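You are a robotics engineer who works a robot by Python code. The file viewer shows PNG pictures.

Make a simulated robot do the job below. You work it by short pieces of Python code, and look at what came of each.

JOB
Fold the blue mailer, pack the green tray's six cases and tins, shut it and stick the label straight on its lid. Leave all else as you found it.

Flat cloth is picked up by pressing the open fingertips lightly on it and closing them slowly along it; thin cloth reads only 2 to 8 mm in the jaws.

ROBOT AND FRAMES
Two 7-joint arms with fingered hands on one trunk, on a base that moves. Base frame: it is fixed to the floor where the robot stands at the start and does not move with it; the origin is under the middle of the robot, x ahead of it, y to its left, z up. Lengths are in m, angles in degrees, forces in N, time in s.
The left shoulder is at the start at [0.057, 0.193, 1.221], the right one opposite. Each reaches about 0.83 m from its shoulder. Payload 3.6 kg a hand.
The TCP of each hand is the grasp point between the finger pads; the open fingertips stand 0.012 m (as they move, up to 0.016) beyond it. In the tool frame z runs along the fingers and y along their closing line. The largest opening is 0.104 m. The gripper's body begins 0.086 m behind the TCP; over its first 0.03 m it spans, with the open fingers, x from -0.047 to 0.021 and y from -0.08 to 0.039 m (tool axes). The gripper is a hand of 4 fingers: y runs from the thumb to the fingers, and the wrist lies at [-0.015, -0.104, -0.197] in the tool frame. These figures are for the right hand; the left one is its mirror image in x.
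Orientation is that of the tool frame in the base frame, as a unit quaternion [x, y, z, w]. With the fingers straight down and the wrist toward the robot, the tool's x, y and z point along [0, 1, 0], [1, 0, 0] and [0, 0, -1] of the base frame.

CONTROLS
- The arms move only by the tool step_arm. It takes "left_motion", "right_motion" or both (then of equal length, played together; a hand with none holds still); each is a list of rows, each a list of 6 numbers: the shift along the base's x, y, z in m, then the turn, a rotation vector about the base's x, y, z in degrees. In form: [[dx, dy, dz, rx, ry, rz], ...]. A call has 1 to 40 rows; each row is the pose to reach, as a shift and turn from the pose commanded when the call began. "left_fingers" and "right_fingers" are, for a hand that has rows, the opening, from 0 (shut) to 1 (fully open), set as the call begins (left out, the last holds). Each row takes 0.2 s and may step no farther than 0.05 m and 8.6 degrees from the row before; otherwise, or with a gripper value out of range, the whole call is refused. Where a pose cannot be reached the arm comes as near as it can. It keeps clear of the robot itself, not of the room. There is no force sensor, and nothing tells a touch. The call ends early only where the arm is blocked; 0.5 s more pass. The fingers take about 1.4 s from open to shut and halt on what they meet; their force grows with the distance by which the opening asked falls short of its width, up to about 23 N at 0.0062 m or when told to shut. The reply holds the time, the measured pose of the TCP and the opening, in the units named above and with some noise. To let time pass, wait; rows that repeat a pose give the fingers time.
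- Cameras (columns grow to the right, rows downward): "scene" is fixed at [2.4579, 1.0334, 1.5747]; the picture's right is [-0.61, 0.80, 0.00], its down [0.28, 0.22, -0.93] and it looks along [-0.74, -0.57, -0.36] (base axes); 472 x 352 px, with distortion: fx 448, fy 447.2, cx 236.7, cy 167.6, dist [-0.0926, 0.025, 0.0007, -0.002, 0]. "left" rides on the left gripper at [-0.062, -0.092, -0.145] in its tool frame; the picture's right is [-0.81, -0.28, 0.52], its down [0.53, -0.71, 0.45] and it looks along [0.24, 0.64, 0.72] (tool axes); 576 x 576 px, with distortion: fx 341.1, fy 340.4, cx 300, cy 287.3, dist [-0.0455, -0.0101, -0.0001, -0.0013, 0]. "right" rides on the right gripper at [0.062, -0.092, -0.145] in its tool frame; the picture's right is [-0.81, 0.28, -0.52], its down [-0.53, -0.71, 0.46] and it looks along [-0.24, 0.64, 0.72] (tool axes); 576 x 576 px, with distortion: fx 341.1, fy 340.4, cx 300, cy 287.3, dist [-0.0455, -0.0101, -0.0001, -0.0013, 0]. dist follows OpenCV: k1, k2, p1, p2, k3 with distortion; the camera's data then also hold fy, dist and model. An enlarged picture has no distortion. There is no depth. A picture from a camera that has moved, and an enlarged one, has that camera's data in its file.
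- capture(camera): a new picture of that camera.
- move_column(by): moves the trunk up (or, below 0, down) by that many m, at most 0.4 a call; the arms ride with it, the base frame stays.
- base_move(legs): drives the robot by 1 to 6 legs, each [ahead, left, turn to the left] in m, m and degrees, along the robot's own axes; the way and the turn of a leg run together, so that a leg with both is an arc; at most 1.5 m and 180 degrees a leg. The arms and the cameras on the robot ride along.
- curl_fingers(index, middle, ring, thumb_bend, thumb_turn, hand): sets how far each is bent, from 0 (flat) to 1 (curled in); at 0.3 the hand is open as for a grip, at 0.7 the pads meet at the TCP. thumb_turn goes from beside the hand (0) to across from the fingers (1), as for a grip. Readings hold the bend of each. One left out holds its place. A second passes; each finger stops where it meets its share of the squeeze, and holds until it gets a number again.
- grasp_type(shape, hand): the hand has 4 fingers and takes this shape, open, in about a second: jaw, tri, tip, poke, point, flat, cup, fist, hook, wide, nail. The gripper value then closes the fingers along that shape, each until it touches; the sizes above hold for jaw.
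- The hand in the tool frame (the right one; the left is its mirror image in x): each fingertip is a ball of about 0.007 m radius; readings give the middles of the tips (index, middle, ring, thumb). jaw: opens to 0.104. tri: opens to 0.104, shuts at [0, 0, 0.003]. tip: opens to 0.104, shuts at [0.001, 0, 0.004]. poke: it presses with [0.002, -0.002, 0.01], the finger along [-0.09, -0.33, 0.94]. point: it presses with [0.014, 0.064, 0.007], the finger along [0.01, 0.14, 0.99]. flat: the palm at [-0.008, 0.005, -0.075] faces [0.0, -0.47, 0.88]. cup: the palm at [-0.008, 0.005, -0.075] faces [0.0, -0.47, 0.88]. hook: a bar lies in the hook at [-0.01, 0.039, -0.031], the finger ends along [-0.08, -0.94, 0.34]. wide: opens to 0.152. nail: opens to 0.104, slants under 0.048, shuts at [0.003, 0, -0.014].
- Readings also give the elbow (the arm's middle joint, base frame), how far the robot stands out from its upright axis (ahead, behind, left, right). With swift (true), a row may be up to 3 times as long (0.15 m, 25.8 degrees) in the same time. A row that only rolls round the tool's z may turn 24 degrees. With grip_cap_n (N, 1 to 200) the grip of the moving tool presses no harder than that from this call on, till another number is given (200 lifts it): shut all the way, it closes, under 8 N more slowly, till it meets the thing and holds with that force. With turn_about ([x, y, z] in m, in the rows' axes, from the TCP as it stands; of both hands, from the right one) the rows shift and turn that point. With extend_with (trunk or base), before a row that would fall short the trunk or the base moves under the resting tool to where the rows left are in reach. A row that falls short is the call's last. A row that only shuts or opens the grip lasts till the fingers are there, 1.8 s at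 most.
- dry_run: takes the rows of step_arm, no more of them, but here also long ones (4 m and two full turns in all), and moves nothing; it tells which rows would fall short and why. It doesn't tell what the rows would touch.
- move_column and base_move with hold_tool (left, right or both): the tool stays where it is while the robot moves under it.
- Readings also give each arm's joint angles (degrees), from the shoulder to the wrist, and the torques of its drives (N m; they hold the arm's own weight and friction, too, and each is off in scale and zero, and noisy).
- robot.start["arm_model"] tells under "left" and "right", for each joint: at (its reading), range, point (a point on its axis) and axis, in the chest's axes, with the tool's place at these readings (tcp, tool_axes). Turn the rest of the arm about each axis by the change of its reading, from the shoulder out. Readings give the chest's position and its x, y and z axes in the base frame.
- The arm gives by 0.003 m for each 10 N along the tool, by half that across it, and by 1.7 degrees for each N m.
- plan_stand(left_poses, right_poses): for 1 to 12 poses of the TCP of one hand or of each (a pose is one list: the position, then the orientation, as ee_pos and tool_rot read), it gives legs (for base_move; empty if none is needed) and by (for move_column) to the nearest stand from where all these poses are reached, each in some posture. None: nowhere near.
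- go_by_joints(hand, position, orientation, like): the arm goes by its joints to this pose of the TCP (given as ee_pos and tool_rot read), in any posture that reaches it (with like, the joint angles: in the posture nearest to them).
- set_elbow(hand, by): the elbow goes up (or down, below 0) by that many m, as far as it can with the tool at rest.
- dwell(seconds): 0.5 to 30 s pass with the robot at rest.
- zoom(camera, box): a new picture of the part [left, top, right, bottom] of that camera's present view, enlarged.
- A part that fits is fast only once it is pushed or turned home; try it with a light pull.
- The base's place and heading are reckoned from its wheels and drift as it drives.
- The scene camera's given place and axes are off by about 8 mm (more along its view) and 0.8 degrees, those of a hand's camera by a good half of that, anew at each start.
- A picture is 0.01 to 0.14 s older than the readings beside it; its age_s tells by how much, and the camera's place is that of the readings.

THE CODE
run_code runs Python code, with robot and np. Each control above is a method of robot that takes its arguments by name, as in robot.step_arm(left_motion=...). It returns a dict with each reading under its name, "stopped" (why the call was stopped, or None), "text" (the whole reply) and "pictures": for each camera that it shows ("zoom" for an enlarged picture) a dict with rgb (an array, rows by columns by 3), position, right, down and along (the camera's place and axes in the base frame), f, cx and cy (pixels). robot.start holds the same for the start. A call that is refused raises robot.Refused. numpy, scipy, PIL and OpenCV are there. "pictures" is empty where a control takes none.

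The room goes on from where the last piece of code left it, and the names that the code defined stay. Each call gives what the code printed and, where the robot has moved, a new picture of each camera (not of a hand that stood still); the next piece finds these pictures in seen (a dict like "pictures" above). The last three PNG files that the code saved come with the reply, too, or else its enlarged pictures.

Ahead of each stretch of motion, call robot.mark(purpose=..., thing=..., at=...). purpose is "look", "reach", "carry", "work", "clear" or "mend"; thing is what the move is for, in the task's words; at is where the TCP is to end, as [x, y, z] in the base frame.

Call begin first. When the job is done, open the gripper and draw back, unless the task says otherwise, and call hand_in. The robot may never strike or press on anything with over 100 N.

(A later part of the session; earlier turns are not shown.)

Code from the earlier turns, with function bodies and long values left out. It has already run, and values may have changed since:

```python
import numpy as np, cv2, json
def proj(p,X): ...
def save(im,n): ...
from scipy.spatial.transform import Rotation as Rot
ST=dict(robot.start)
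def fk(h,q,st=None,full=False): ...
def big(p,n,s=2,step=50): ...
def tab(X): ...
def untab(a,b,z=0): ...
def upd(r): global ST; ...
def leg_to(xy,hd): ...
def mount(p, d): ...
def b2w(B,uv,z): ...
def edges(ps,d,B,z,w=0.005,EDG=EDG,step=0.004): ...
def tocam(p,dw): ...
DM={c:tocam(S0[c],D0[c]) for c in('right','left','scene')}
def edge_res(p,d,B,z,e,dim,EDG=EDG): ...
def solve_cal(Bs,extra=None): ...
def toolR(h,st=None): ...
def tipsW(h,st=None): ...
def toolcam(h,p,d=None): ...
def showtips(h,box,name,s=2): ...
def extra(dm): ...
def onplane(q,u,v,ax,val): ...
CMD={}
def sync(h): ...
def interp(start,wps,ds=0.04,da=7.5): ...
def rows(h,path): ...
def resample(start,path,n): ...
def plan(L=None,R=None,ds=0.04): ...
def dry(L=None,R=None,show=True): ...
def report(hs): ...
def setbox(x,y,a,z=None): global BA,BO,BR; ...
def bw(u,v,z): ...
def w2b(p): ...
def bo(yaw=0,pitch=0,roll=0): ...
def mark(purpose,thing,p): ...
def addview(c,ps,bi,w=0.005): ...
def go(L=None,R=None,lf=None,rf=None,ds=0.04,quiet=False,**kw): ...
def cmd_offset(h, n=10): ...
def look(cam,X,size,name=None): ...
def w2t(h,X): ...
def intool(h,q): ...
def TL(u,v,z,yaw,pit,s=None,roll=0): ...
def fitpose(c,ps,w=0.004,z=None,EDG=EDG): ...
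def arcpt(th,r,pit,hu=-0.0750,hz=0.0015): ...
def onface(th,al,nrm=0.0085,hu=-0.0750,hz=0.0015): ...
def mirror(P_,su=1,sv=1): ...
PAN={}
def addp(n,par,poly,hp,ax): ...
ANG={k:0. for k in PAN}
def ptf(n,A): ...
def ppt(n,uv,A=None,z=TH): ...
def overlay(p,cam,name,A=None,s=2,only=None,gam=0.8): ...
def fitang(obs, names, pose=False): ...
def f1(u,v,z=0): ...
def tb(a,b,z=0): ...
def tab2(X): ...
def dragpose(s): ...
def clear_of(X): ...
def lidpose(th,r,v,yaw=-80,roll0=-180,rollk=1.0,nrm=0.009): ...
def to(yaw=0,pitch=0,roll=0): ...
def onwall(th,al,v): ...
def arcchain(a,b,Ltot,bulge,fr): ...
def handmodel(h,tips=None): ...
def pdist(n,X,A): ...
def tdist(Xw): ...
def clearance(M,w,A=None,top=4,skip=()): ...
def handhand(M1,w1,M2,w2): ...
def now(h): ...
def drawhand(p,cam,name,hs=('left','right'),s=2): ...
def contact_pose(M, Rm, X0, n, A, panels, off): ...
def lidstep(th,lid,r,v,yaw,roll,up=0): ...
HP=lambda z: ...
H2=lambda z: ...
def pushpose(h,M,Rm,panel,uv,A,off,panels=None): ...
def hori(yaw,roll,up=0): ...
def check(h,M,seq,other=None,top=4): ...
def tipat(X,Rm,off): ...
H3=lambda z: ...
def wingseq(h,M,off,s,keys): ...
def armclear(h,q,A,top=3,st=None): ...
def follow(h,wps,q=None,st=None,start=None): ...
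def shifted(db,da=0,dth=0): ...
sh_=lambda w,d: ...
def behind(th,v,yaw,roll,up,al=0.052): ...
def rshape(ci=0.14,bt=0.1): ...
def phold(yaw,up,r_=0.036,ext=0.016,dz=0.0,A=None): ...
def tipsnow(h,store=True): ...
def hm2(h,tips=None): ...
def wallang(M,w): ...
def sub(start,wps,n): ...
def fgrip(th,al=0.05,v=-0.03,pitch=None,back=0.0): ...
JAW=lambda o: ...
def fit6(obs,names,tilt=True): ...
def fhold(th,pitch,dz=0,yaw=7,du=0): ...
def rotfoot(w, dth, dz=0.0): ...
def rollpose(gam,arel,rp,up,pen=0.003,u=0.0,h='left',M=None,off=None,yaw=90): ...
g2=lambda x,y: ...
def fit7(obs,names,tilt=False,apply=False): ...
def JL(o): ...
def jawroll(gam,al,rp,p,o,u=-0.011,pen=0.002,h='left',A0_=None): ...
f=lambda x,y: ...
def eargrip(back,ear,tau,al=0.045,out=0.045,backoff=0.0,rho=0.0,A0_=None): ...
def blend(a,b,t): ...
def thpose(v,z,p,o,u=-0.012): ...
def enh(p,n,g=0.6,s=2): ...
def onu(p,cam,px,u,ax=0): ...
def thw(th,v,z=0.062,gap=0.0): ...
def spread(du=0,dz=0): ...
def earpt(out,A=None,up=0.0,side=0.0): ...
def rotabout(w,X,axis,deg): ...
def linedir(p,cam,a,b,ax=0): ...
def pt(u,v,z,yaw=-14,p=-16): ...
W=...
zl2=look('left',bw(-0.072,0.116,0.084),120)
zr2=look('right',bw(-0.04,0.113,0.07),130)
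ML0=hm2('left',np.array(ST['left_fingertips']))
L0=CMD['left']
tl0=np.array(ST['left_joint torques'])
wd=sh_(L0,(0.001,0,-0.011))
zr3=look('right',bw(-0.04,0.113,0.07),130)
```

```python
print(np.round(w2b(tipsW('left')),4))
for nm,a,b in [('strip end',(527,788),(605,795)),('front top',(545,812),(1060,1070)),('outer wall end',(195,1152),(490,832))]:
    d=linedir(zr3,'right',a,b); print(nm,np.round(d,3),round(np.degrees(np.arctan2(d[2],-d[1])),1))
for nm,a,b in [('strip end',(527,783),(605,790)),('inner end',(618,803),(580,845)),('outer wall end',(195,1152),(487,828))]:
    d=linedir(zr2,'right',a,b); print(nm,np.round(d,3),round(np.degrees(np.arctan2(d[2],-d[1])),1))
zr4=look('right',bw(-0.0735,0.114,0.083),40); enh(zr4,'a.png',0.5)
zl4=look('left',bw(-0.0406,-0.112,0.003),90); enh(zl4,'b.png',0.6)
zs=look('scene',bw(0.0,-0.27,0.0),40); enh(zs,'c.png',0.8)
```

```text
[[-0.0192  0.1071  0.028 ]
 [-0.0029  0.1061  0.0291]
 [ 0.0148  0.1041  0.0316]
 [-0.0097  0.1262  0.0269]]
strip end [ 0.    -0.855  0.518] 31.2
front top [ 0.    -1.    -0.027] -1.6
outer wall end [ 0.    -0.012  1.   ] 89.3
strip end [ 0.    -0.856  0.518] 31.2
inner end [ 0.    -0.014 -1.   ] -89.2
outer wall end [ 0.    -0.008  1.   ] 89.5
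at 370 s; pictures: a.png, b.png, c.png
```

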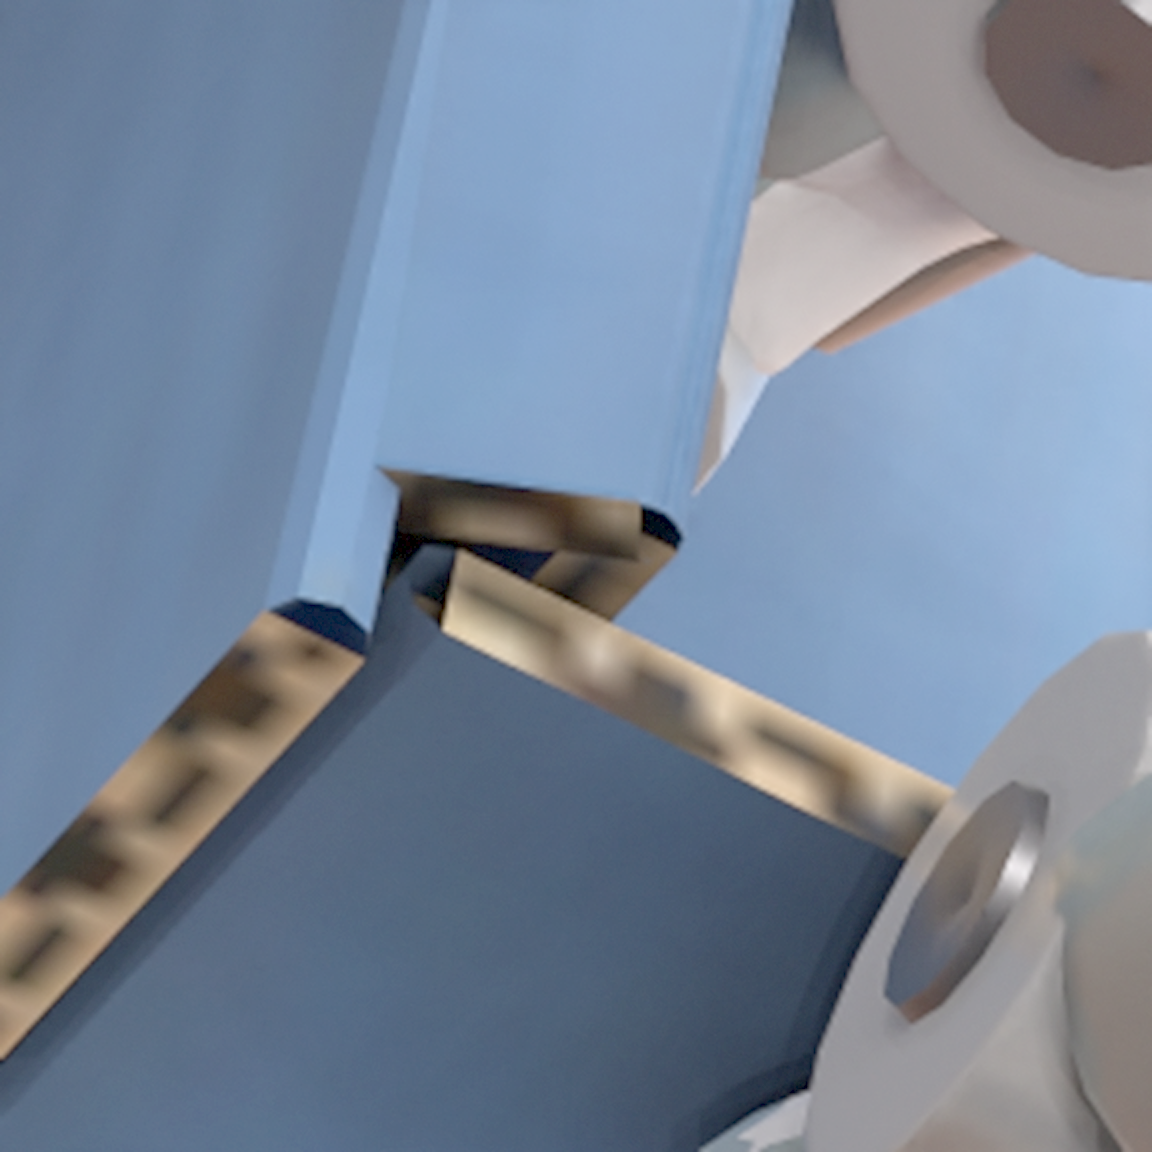

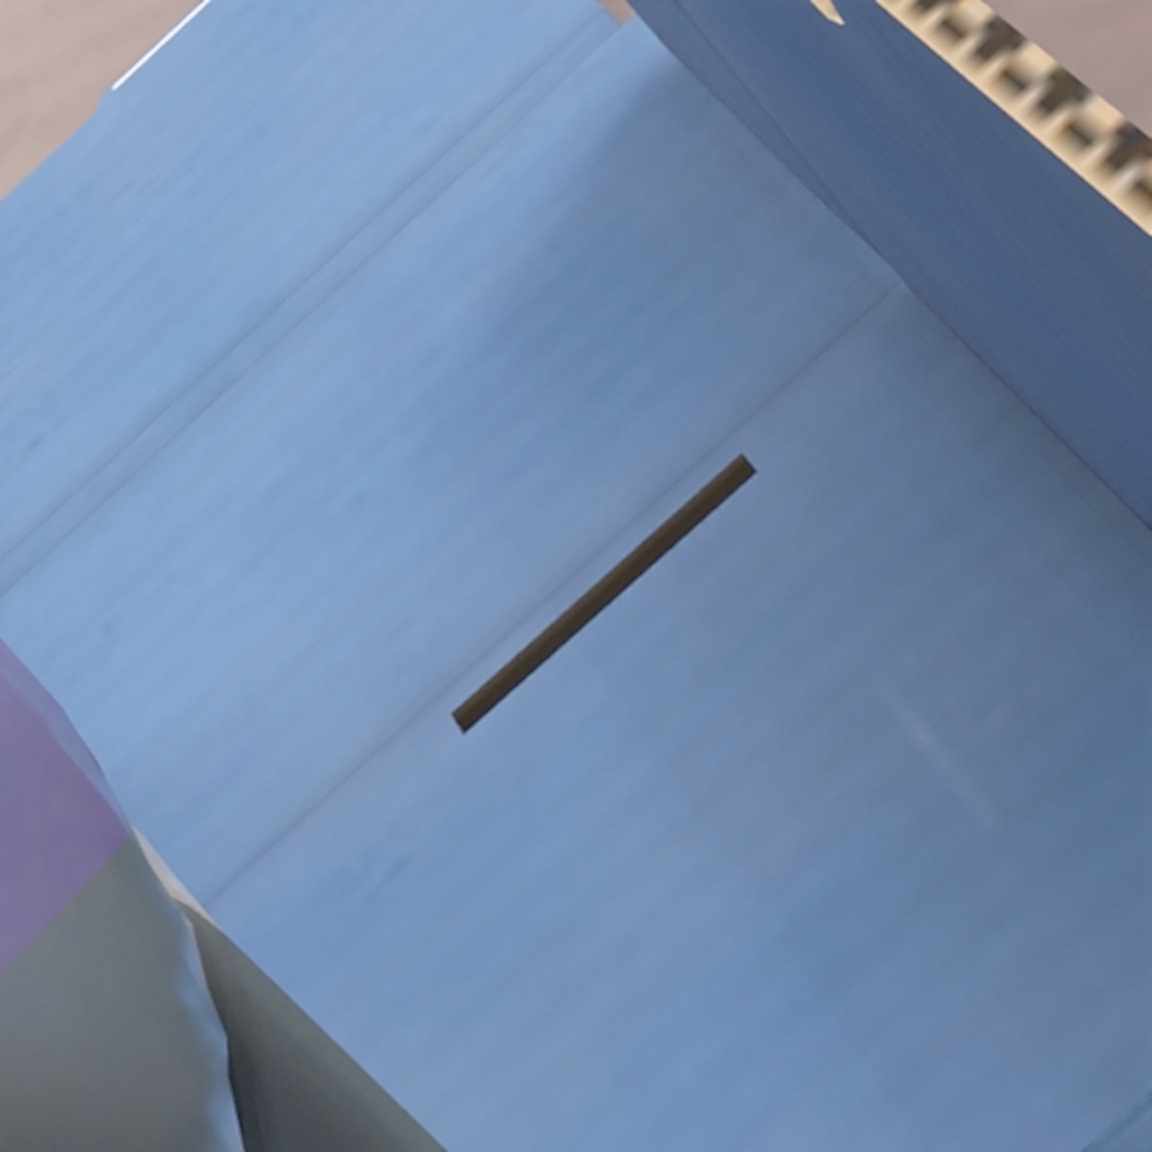

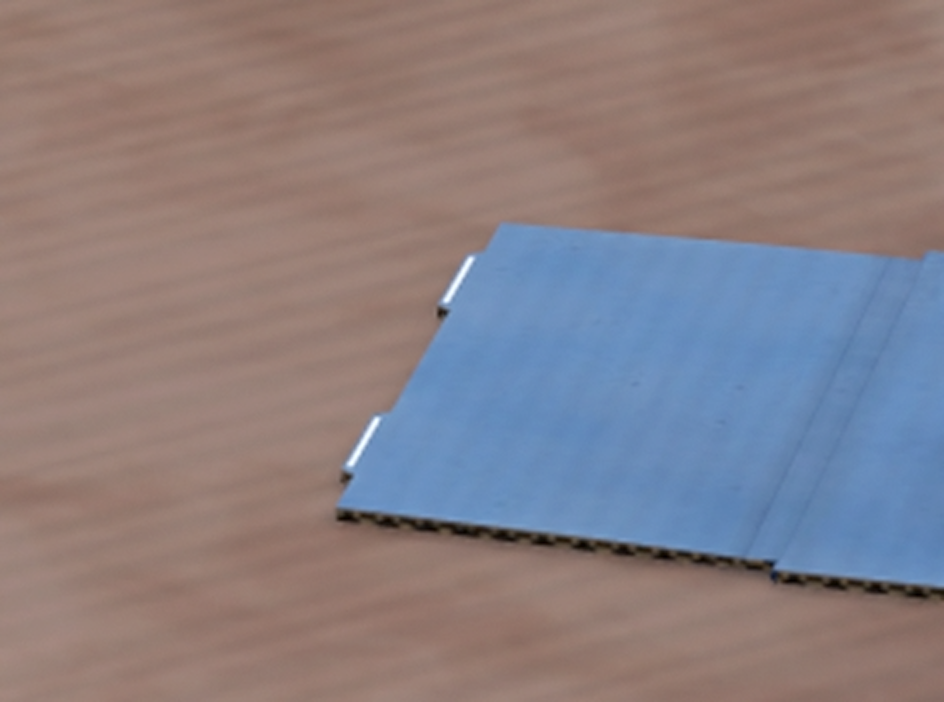

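```python
for nm,px in [('h1',(385,495)),('h2',(640,530)),('strip top outer',(380,468)),('strip top inner',(640,503)),('iw inner top',(682,541))]:
    print(nm,np.round(onu(zr4,'right',f(*px),-0.0735),4))
for nm,px in [('ow outer',(268,612)),('ow inner',(365,657))]: print(nm,np.round(onu(zr4,'right',f(*px),-0.078),4))
for nm,px in [('slot a',(742,455)),('slot b',(757,471)),('slot c',(452,714)),('slot d',(464,734)),('crease',(700,458)),('strip1',(300,300)),('strip2',(300,327)),('wing end',(50,150)),('tab tip',(150,48))]: print(nm,np.round(onu(zl4,'left',f(*px),0.003,2),4))
Rl=L0[1]; yaw0=np.degrees(np.arctan2(*(BR.T@Rl[:,1])[[1,0]])); print(yaw0)
ANG.update(stL=59,iwL=121)
for p_ in(5,12,18):
  for z_ in(0.020,0.015):
    w=(bw(-0.0125,0.116,z_),bo(yaw0,p_)); nm,Pp,r=ML0; X=w2b(Pp@w[1].T+w[0]); d=pdist('stL',X,ANG)-r; i=np.argsort(d)[:2]
    print(p_,z_,[(nm[k],round(d[k]*1000,1)) for k in i], round((X[:,2]-r).min(),4),np.round(follow('left',[w])[0][0],0),dry(L=[w],show=False)[:60])
```

```text
h1 [-0.0735  0.1193  0.083 ]
h2 [-0.0735  0.114   0.0857]
strip top outer [-0.0735  0.1198  0.0837]
strip top inner [-0.0735  0.1145  0.0865]
iw inner top [-0.0735  0.1131  0.0859]
ow outer [-0.078   0.1215  0.0828]
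ow inner [-0.078   0.119   0.0829]
slot a [-0.0576 -0.1105  0.003 ]
slot b [-0.0577 -0.1066  0.003 ]
slot c [-0.0261 -0.1111  0.003 ]
slot d [-0.026  -0.1069  0.003 ]
crease [-0.0549 -0.1153  0.003 ]
strip1 [-0.0358 -0.2     0.003 ]
strip2 [-0.0343 -0.1949  0.003 ]
wing end [-0.0228 -0.2835  0.003 ]
tab tip [-0.0386 -0.2855  0.003 ]
-100.44936522795261
5 0.02 [('palm', np.float64(1.3)), ('palm', np.float64(3.4))] 0.01 [  51.   58.  -39.  119. -117.   50.  170.] every row is in reach
5 0.015 [('palm', np.float64(-2.7)), ('palm', np.float64(-0.1))] 0.005 [  51.   58.  -41.  119. -118.   49.  170.] every row is in reach
12 0.02 [('palm', np.float64(0.0)), ('palm', np.float64(0.1))] 0.0089 [  47.   61.  -39.  119. -113.   38.  165.] every row is in reach
12 0.015 [('palm', np.float64(-5.0)), ('palm', np.float64(-4.9))] 0.0039 [  47.   61.  -39.  118. -114.   38.  165.] every row is in reach
18 0.02 [('palm', np.float64(0.1)), ('palm', np.float64(1.2))] 0.0078 [  43.   63.  -38.  118. -107.   29.  158.] every row is in reach
18 0.015 [('palm', np.float64(-4.7)), ('palm', np.float64(-3.2))] 0.0028 [  43.   63.  -39.  117. -107.   29.  157.] every row is in reach
at 370 s; pictures: scene
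```

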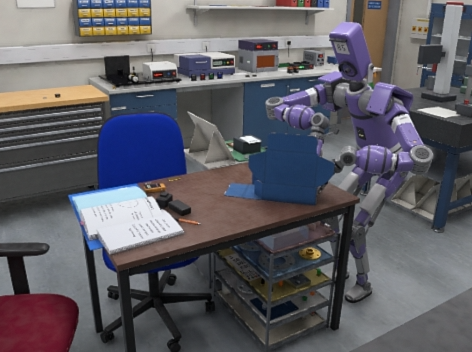

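```python
def jac(h,q=None):
    q=np.array(ST[h+'_joint angles'] if q is None else q,float); P_,Rm=fk(h,q); J=np.zeros((6,7))
    for i in range(7):
        dq=q.copy(); dq[i]+=0.1; P2,R2=fk(h,dq); J[:3,i]=(P2-P_)/np.radians(0.1); J[3:,i]=Rot.from_matrix(R2@Rm.T).as_rotvec()/np.radians(0.1)
    return J
def force(h,t0,X=None):
    J=jac(h); Jv=J[:3]
    if X is not None: Jv=Jv+np.cross(J[3:].T,X-np.array(ST[h+'_ee_pos'])).T
    F=np.linalg.lstsq(Jv.T,np.array(ST[h+'_joint torques'])-t0,rcond=None)[0]; return np.round(BR.T@F,1)
print('force now',force('left',tl0))
wa=(bw(-0.0125,0.116,0.021),bo(yaw0,8)); wb=(bw(-0.0125,0.116,0.010),bo(yaw0,9))
mark('work','top of the left side wall of the blue mailer',wb[0])
r=go(L=sub(CMD['left'],[wa],2)+sub(wa,[wb],3),lf=0.0,grip_cap_n=6)
print('force',force('left',tl0)); print(np.round(w2b(tipsW('left')),4))
zr3=look('right',bw(-0.04,0.113,0.07),130); enh(zr3,'a.png',0.5)
```

```text
force now [  2.    0.2 -12.2]
left t 371.2 box [-0.0127  0.1163  0.0148] err mm [-0.2  0.3  4.8] deg [-0.   0.1  0.4] open 0.0078 bend [0.67, 0.69, 0.7, 0.67, 1.0]
   q [47.9, 59.6, -39.4, 118.8, -116.1, 42.6, 167.9] tau [3.64, 7.69, 3.25, 2.03, 0.21, 0.27, -0.03]
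   tips [[-0.0054, 0.0109, 0.0041], [0.0106, 0.0094, 0.0033], [0.0269, 0.008, -0.0002], [0.0, -0.0108, 0.0034]]
force [ 0.6  3.7 -5.4]
[[-0.02    0.106   0.0125]
 [-0.0039  0.1048  0.013 ]
 [ 0.0124  0.1039  0.0162]
 [-0.0109  0.1263  0.0097]]
at 371 s; pictures: scene, right, left, a.png
```

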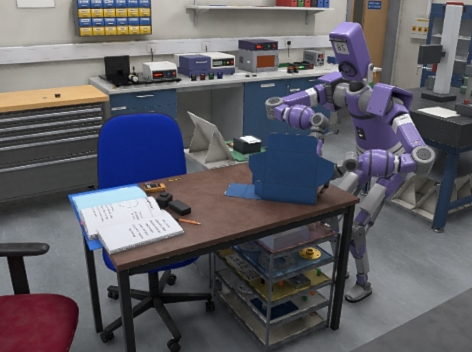

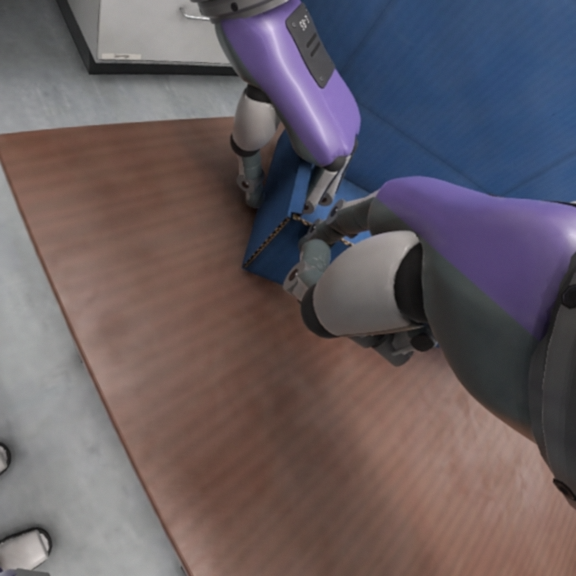

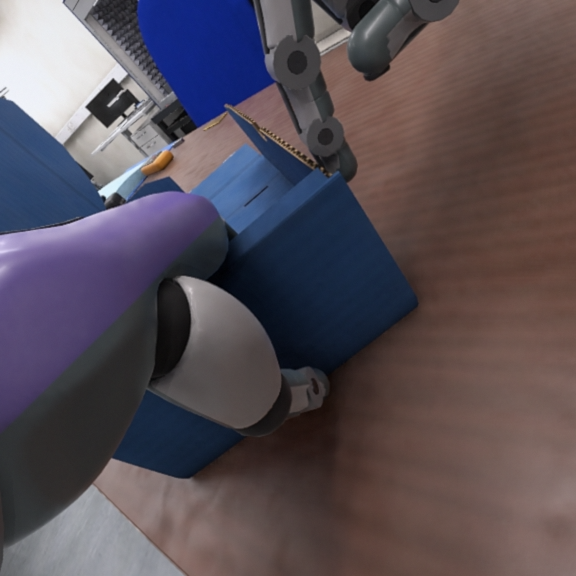

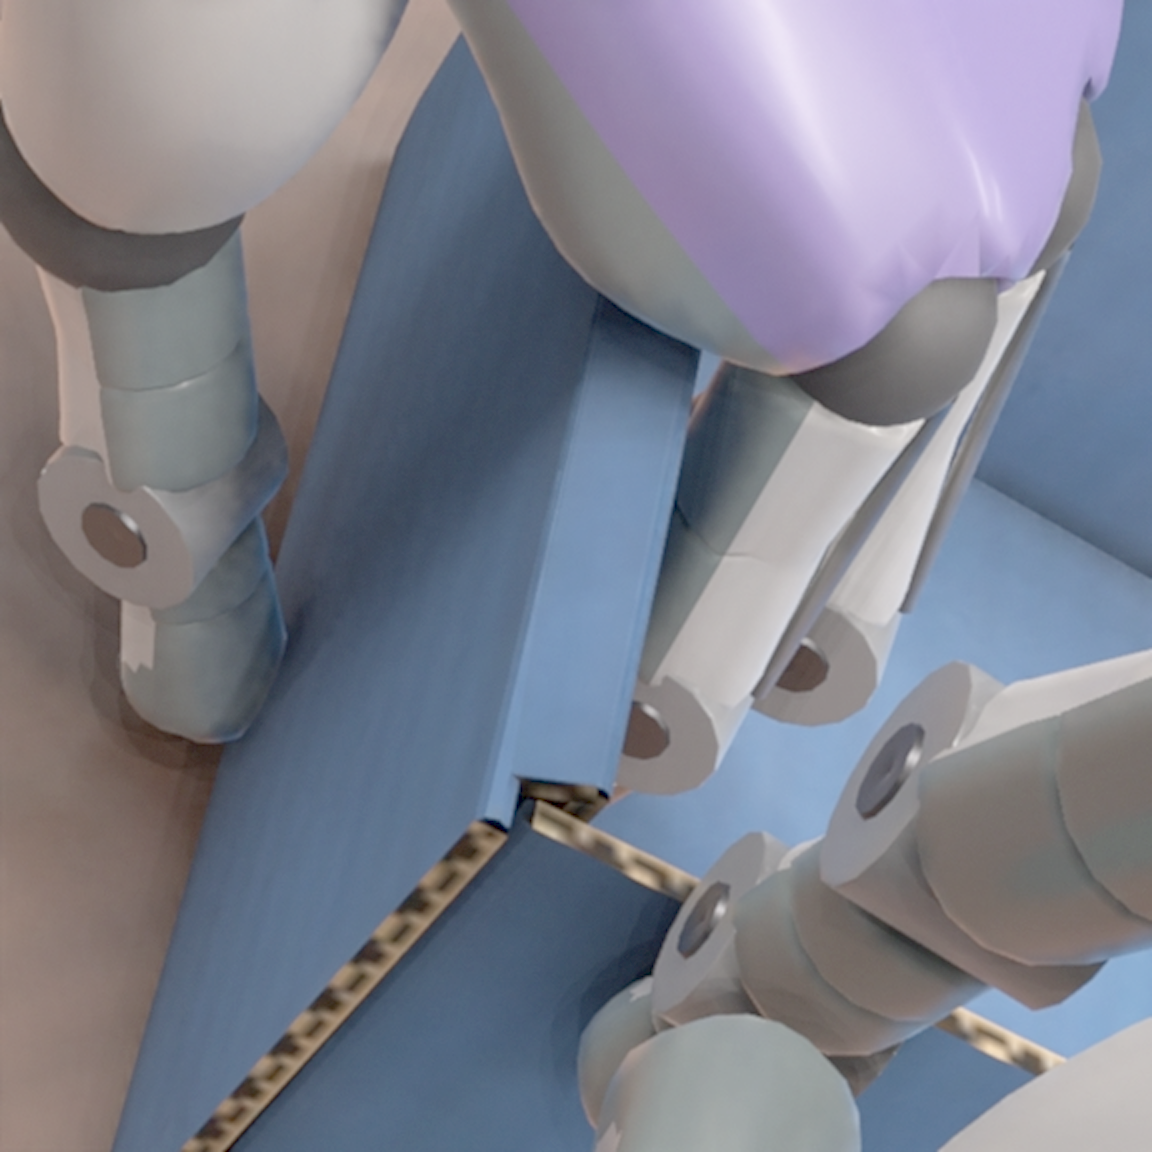

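```python
def strip_tilt(z,cam,a,b):
    d=linedir(z,cam,a,b); return round(np.degrees(np.arctan2(d[2],abs(d[1]))),1)
print(strip_tilt(zr3,'right',(516,776),(597,788)))
zr4=look('right',bw(-0.0735,0.114,0.083),40); enh(zr4,'a.png',0.5)
zl4=look('left',bw(-0.025,0.114,0.086),120); enh(zl4,'b.png',0.45)
zr5=look('right',bw(-0.02,0.114,0.086),50); enh(zr5,'c.png',0.45)
```

```text
26.1
at 371 s; pictures: a.png, b.png, c.png
```

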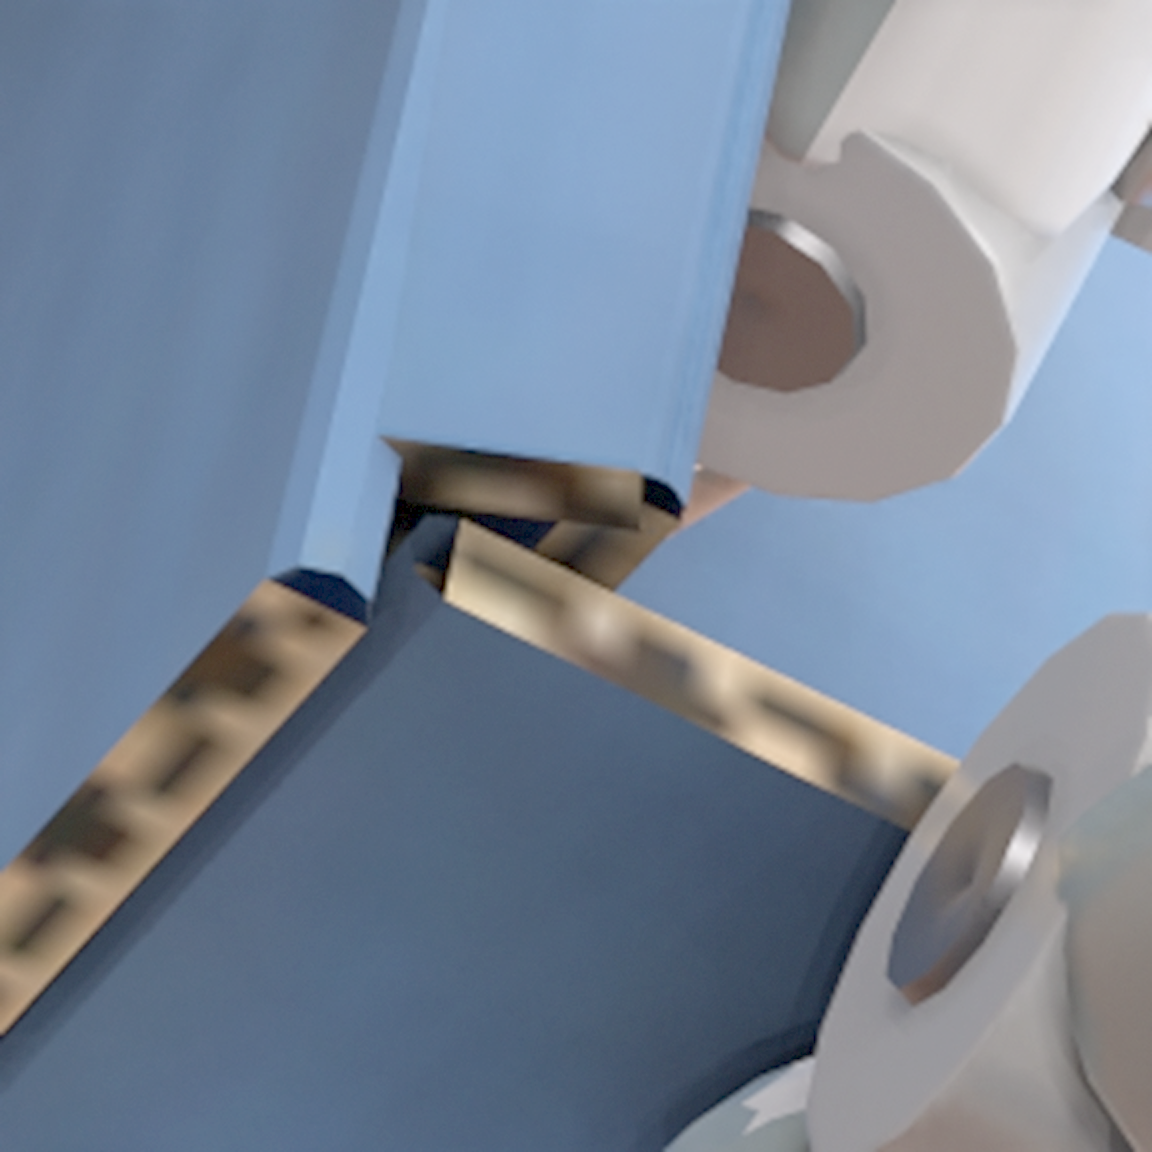

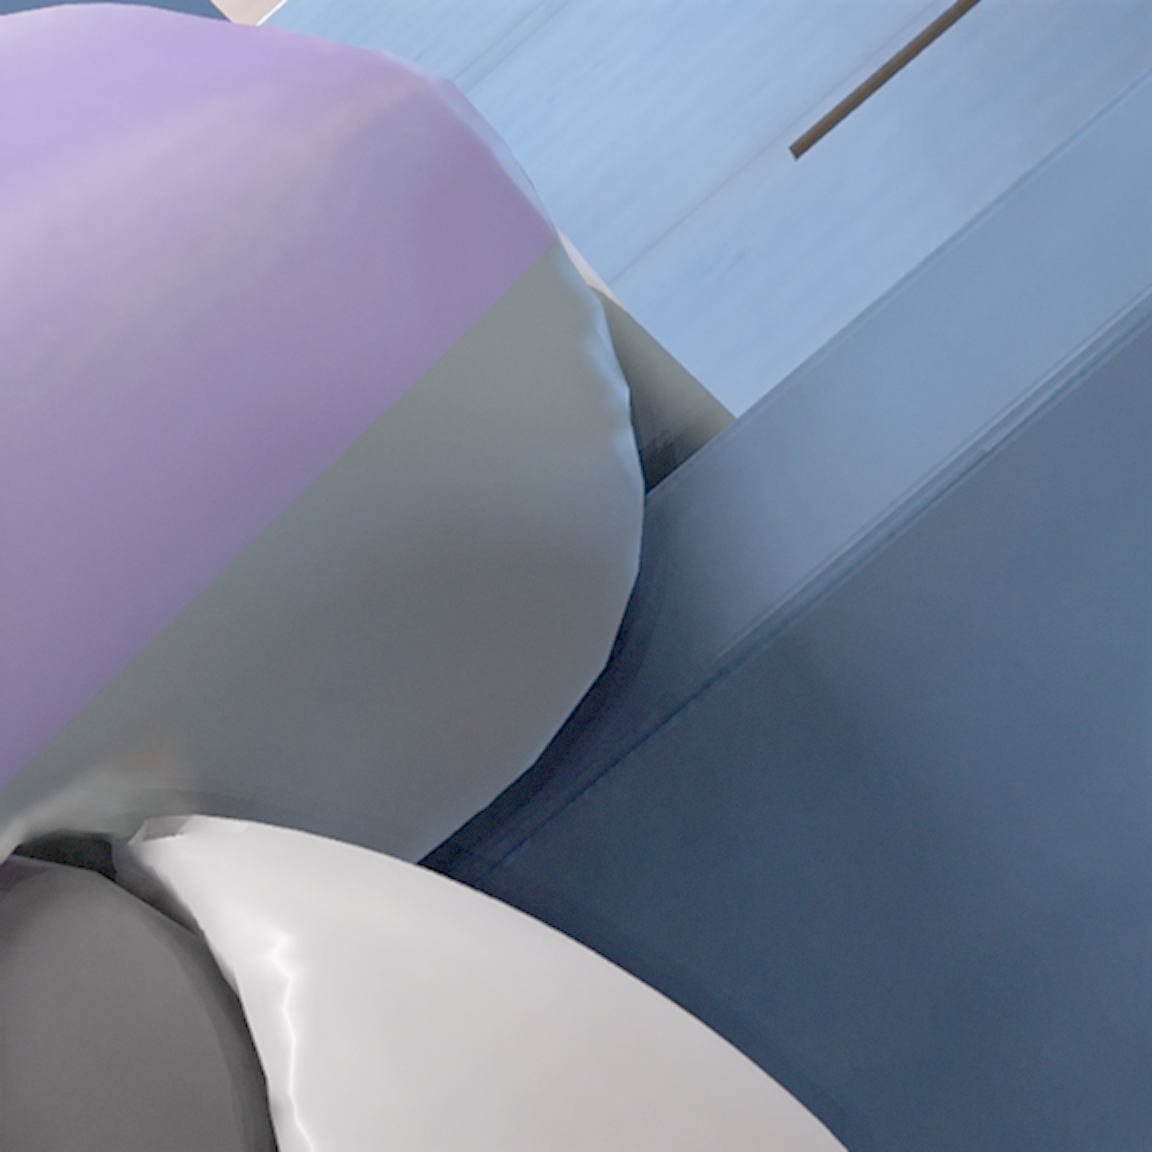

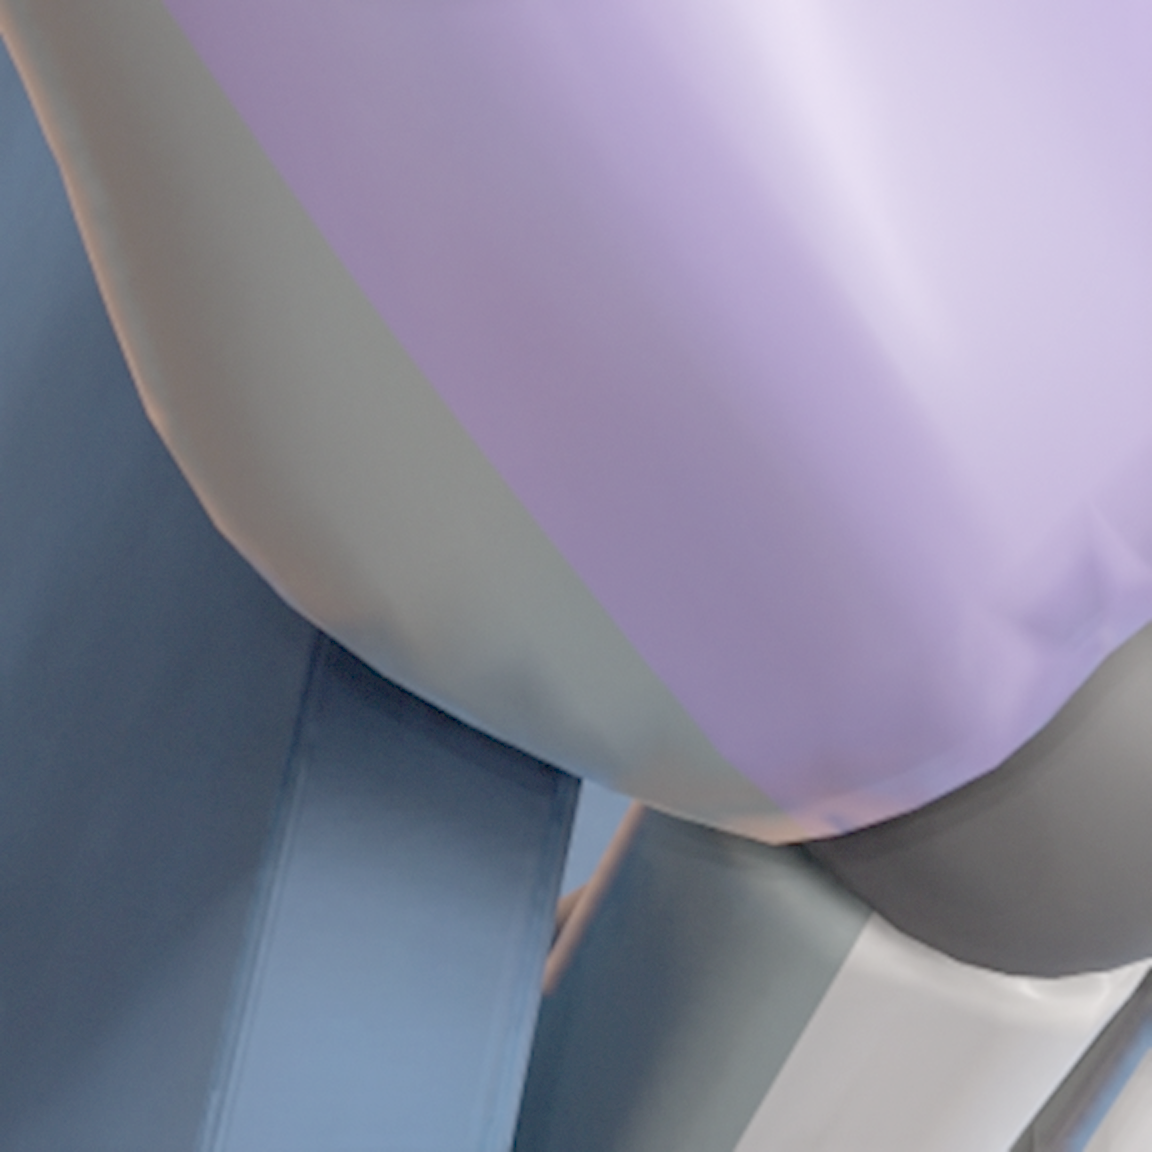

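```python
wc=(bw(-0.0125,0.116,-0.001),bo(yaw0,9,7))
MR=hm2('right'); print(handhand(ML0,(bw(-0.0125,0.116,0.014),wc[1]),MR,CMD['right']))
t=dry(L=[wc])
if t.startswith('every'):
    r=go(L=sub(CMD['left'],[wc],4))
    print('force',force('left',tl0)); print(np.round(w2b(tipsW('left')),4))
    zr3=look('right',bw(-0.04,0.113,0.07),130); enh(zr3,'a.png',0.5)
```

```text
(21, 'palm', 'index6')
every row is in reach
left t 372.4 box [-0.012   0.1159  0.0137] err mm [ 0.5 -0.1 14.7] deg [-0.7  0.3  0.4] open 0.0073 bend [0.67, 0.69, 0.7, 0.67, 1.0]
   q [40.5, 56.0, -31.8, 122.8, -127.2, 45.7, 168.5] tau [-0.93, 6.8, -0.87, -2.91, -0.9, 1.57, -0.27]
   tips [[-0.0054, 0.0109, 0.0041], [0.0104, 0.0086, 0.004], [0.027, 0.0073, 0.0002], [-0.0011, -0.0104, 0.0016]]
force [  2.5  -4.  -24.7]
[[-0.019   0.1055  0.0109]
 [-0.0031  0.105   0.0125]
 [ 0.013   0.1041  0.0179]
 [-0.011   0.1258  0.0103]]
at 372 s; pictures: scene, right, left, a.png
```

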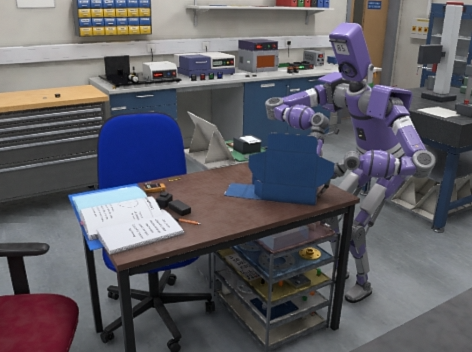

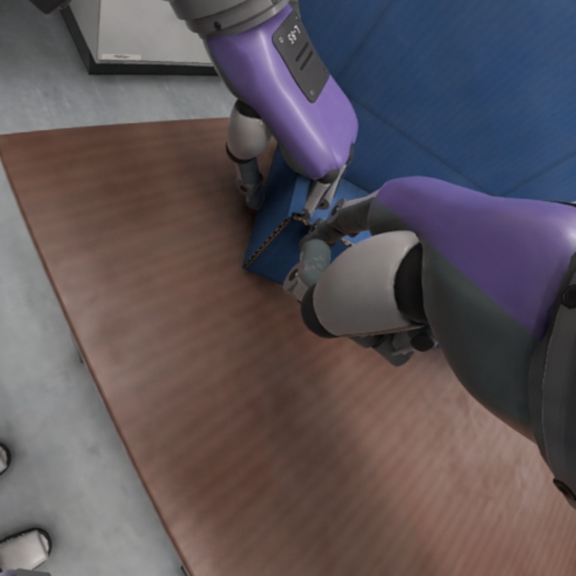

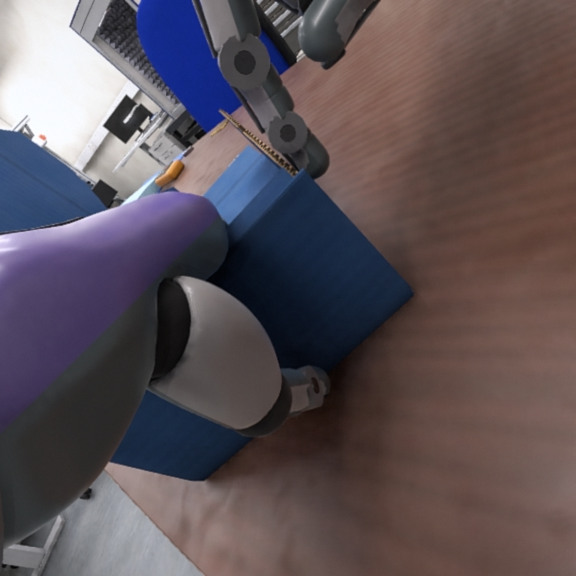

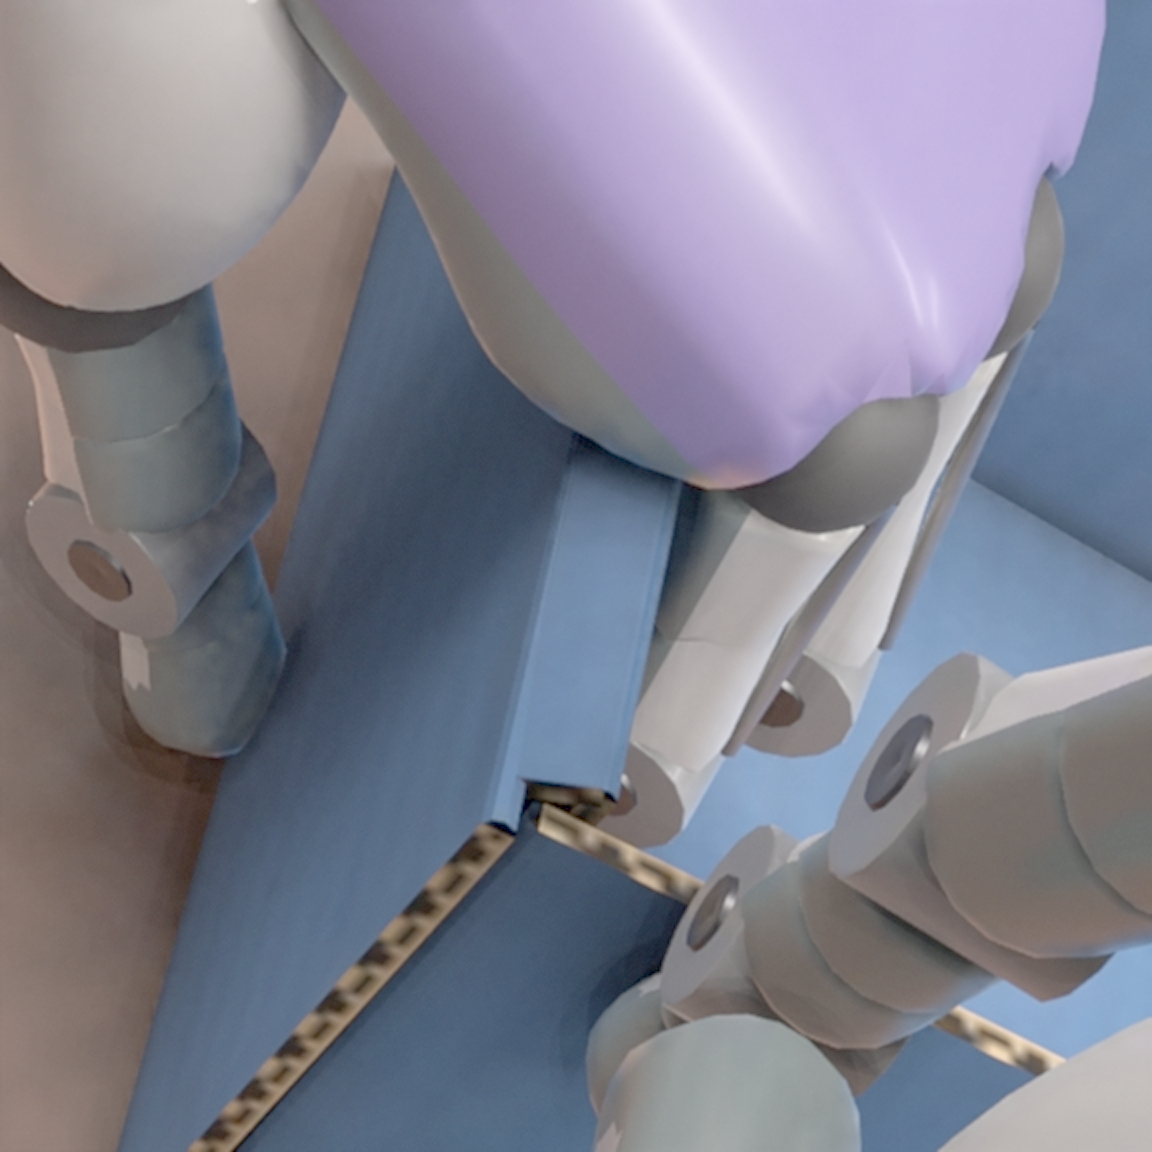

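```python
zs=look('scene',bw(0.0,-0.205,0.0),48); 
Q=mount(zs,DM['scene'])
us=np.arange(0.095,-0.095,-0.0002); vs=np.arange(-0.105,-0.305,-0.0002)
G=np.stack(np.meshgrid(us,vs,indexing='ij'),-1); X=np.c_[G.reshape(-1,2),np.full(G.shape[0]*G.shape[1],0.0028)]@BR.T+BO
c=proj(Q,X).reshape(len(us),len(vs),2).astype(np.float32)
im=cv2.remap(zs['rgb'],c[...,0],c[...,1],cv2.INTER_CUBIC); save(np.clip((im/255.)**0.7*255,0,255).astype(np.uint8),'a.png'); enh(zs,'b.png',0.8)
```

```text
at 372 s; pictures: a.png, b.png
```

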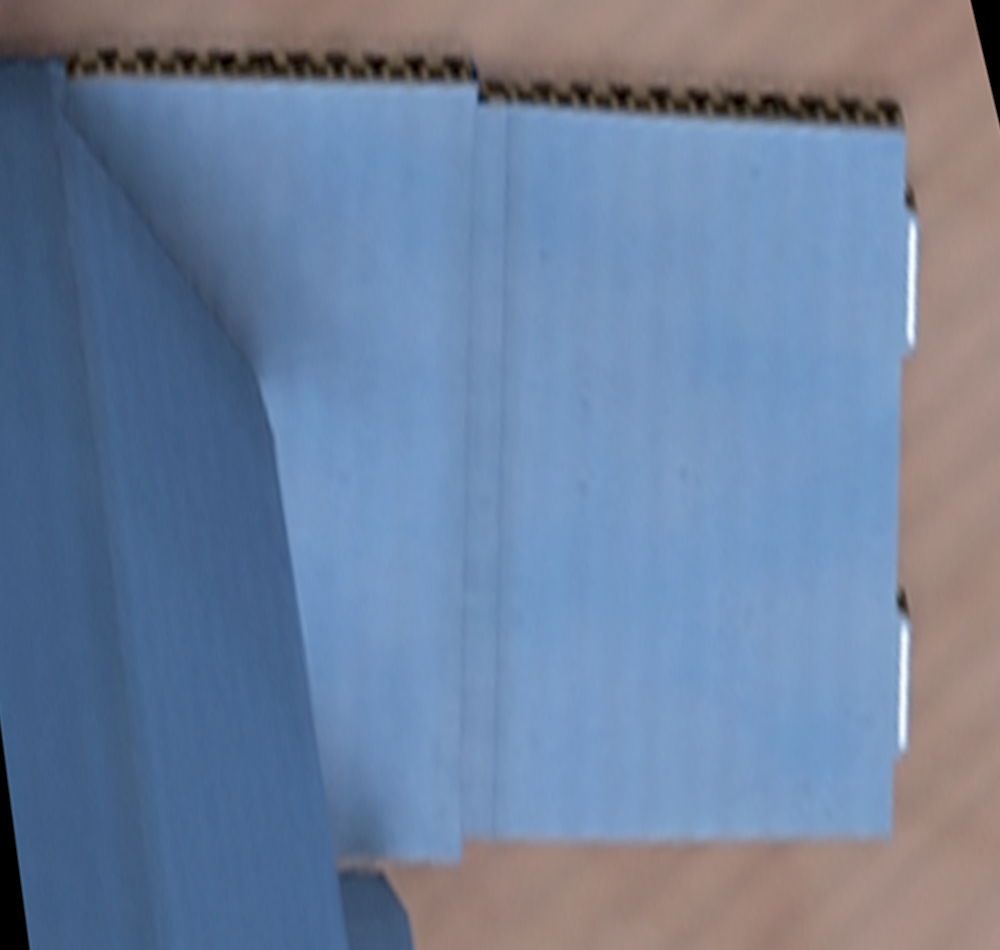

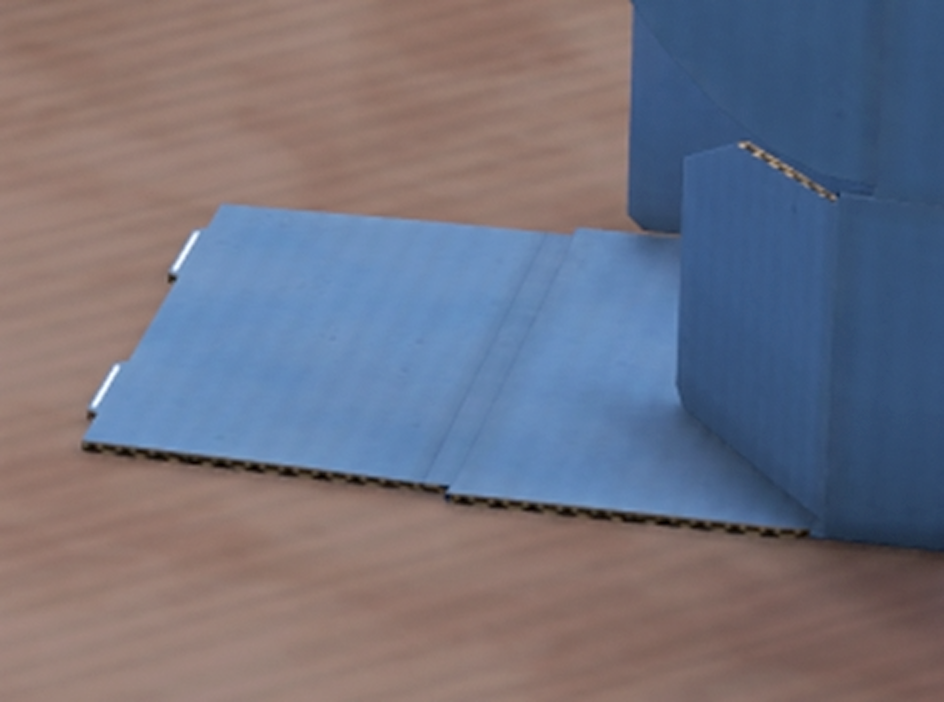

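```python
zl=look('left',bw(-0.074,0.114,0.084),70); enh(zl,'a.png',0.5)
zs=look('scene',bw(0.075,0.114,0.083),16); enh(zs,'b.png',0.6)
zr=look('right',bw(0.07,0.08,0.05),150); overlay(zr,'right','c.png',gam=0.5)
print(PAN['back']['poly'],PAN['lid']['poly'],PAN['lid']['hp'],PAN['dfL']['poly'],PAN['ebL']['poly'],PAN['front']['poly'])
```

```text
[[ 0.0757 -0.1153]
 [ 0.0757  0.1153]
 [ 0.157   0.1153]
 [ 0.157  -0.1153]] [[ 0.157  -0.1075]
 [ 0.157   0.1075]
 [ 0.3065  0.1075]
 [ 0.3065 -0.1075]] [0.157  0.     0.0015] [[0.159  0.1075]
 [0.163  0.122 ]
 [0.176  0.143 ]
 [0.197  0.163 ]
 [0.222  0.1794]
 [0.275  0.1794]
 [0.301  0.1075]] [[0.079  0.1153]
 [0.079  0.184 ]
 [0.083  0.1878]
 [0.14   0.1878]
 [0.152  0.163 ]
 [0.1552 0.1153]] [[-0.0757 -0.1153]
 [-0.0757  0.1153]
 [-0.1577  0.1153]
 [-0.1577  0.011 ]
 [-0.148   0.    ]
 [-0.1577 -0.011 ]
 [-0.1577 -0.1153]]
at 372 s; pictures: a.png, b.png, c.png
```

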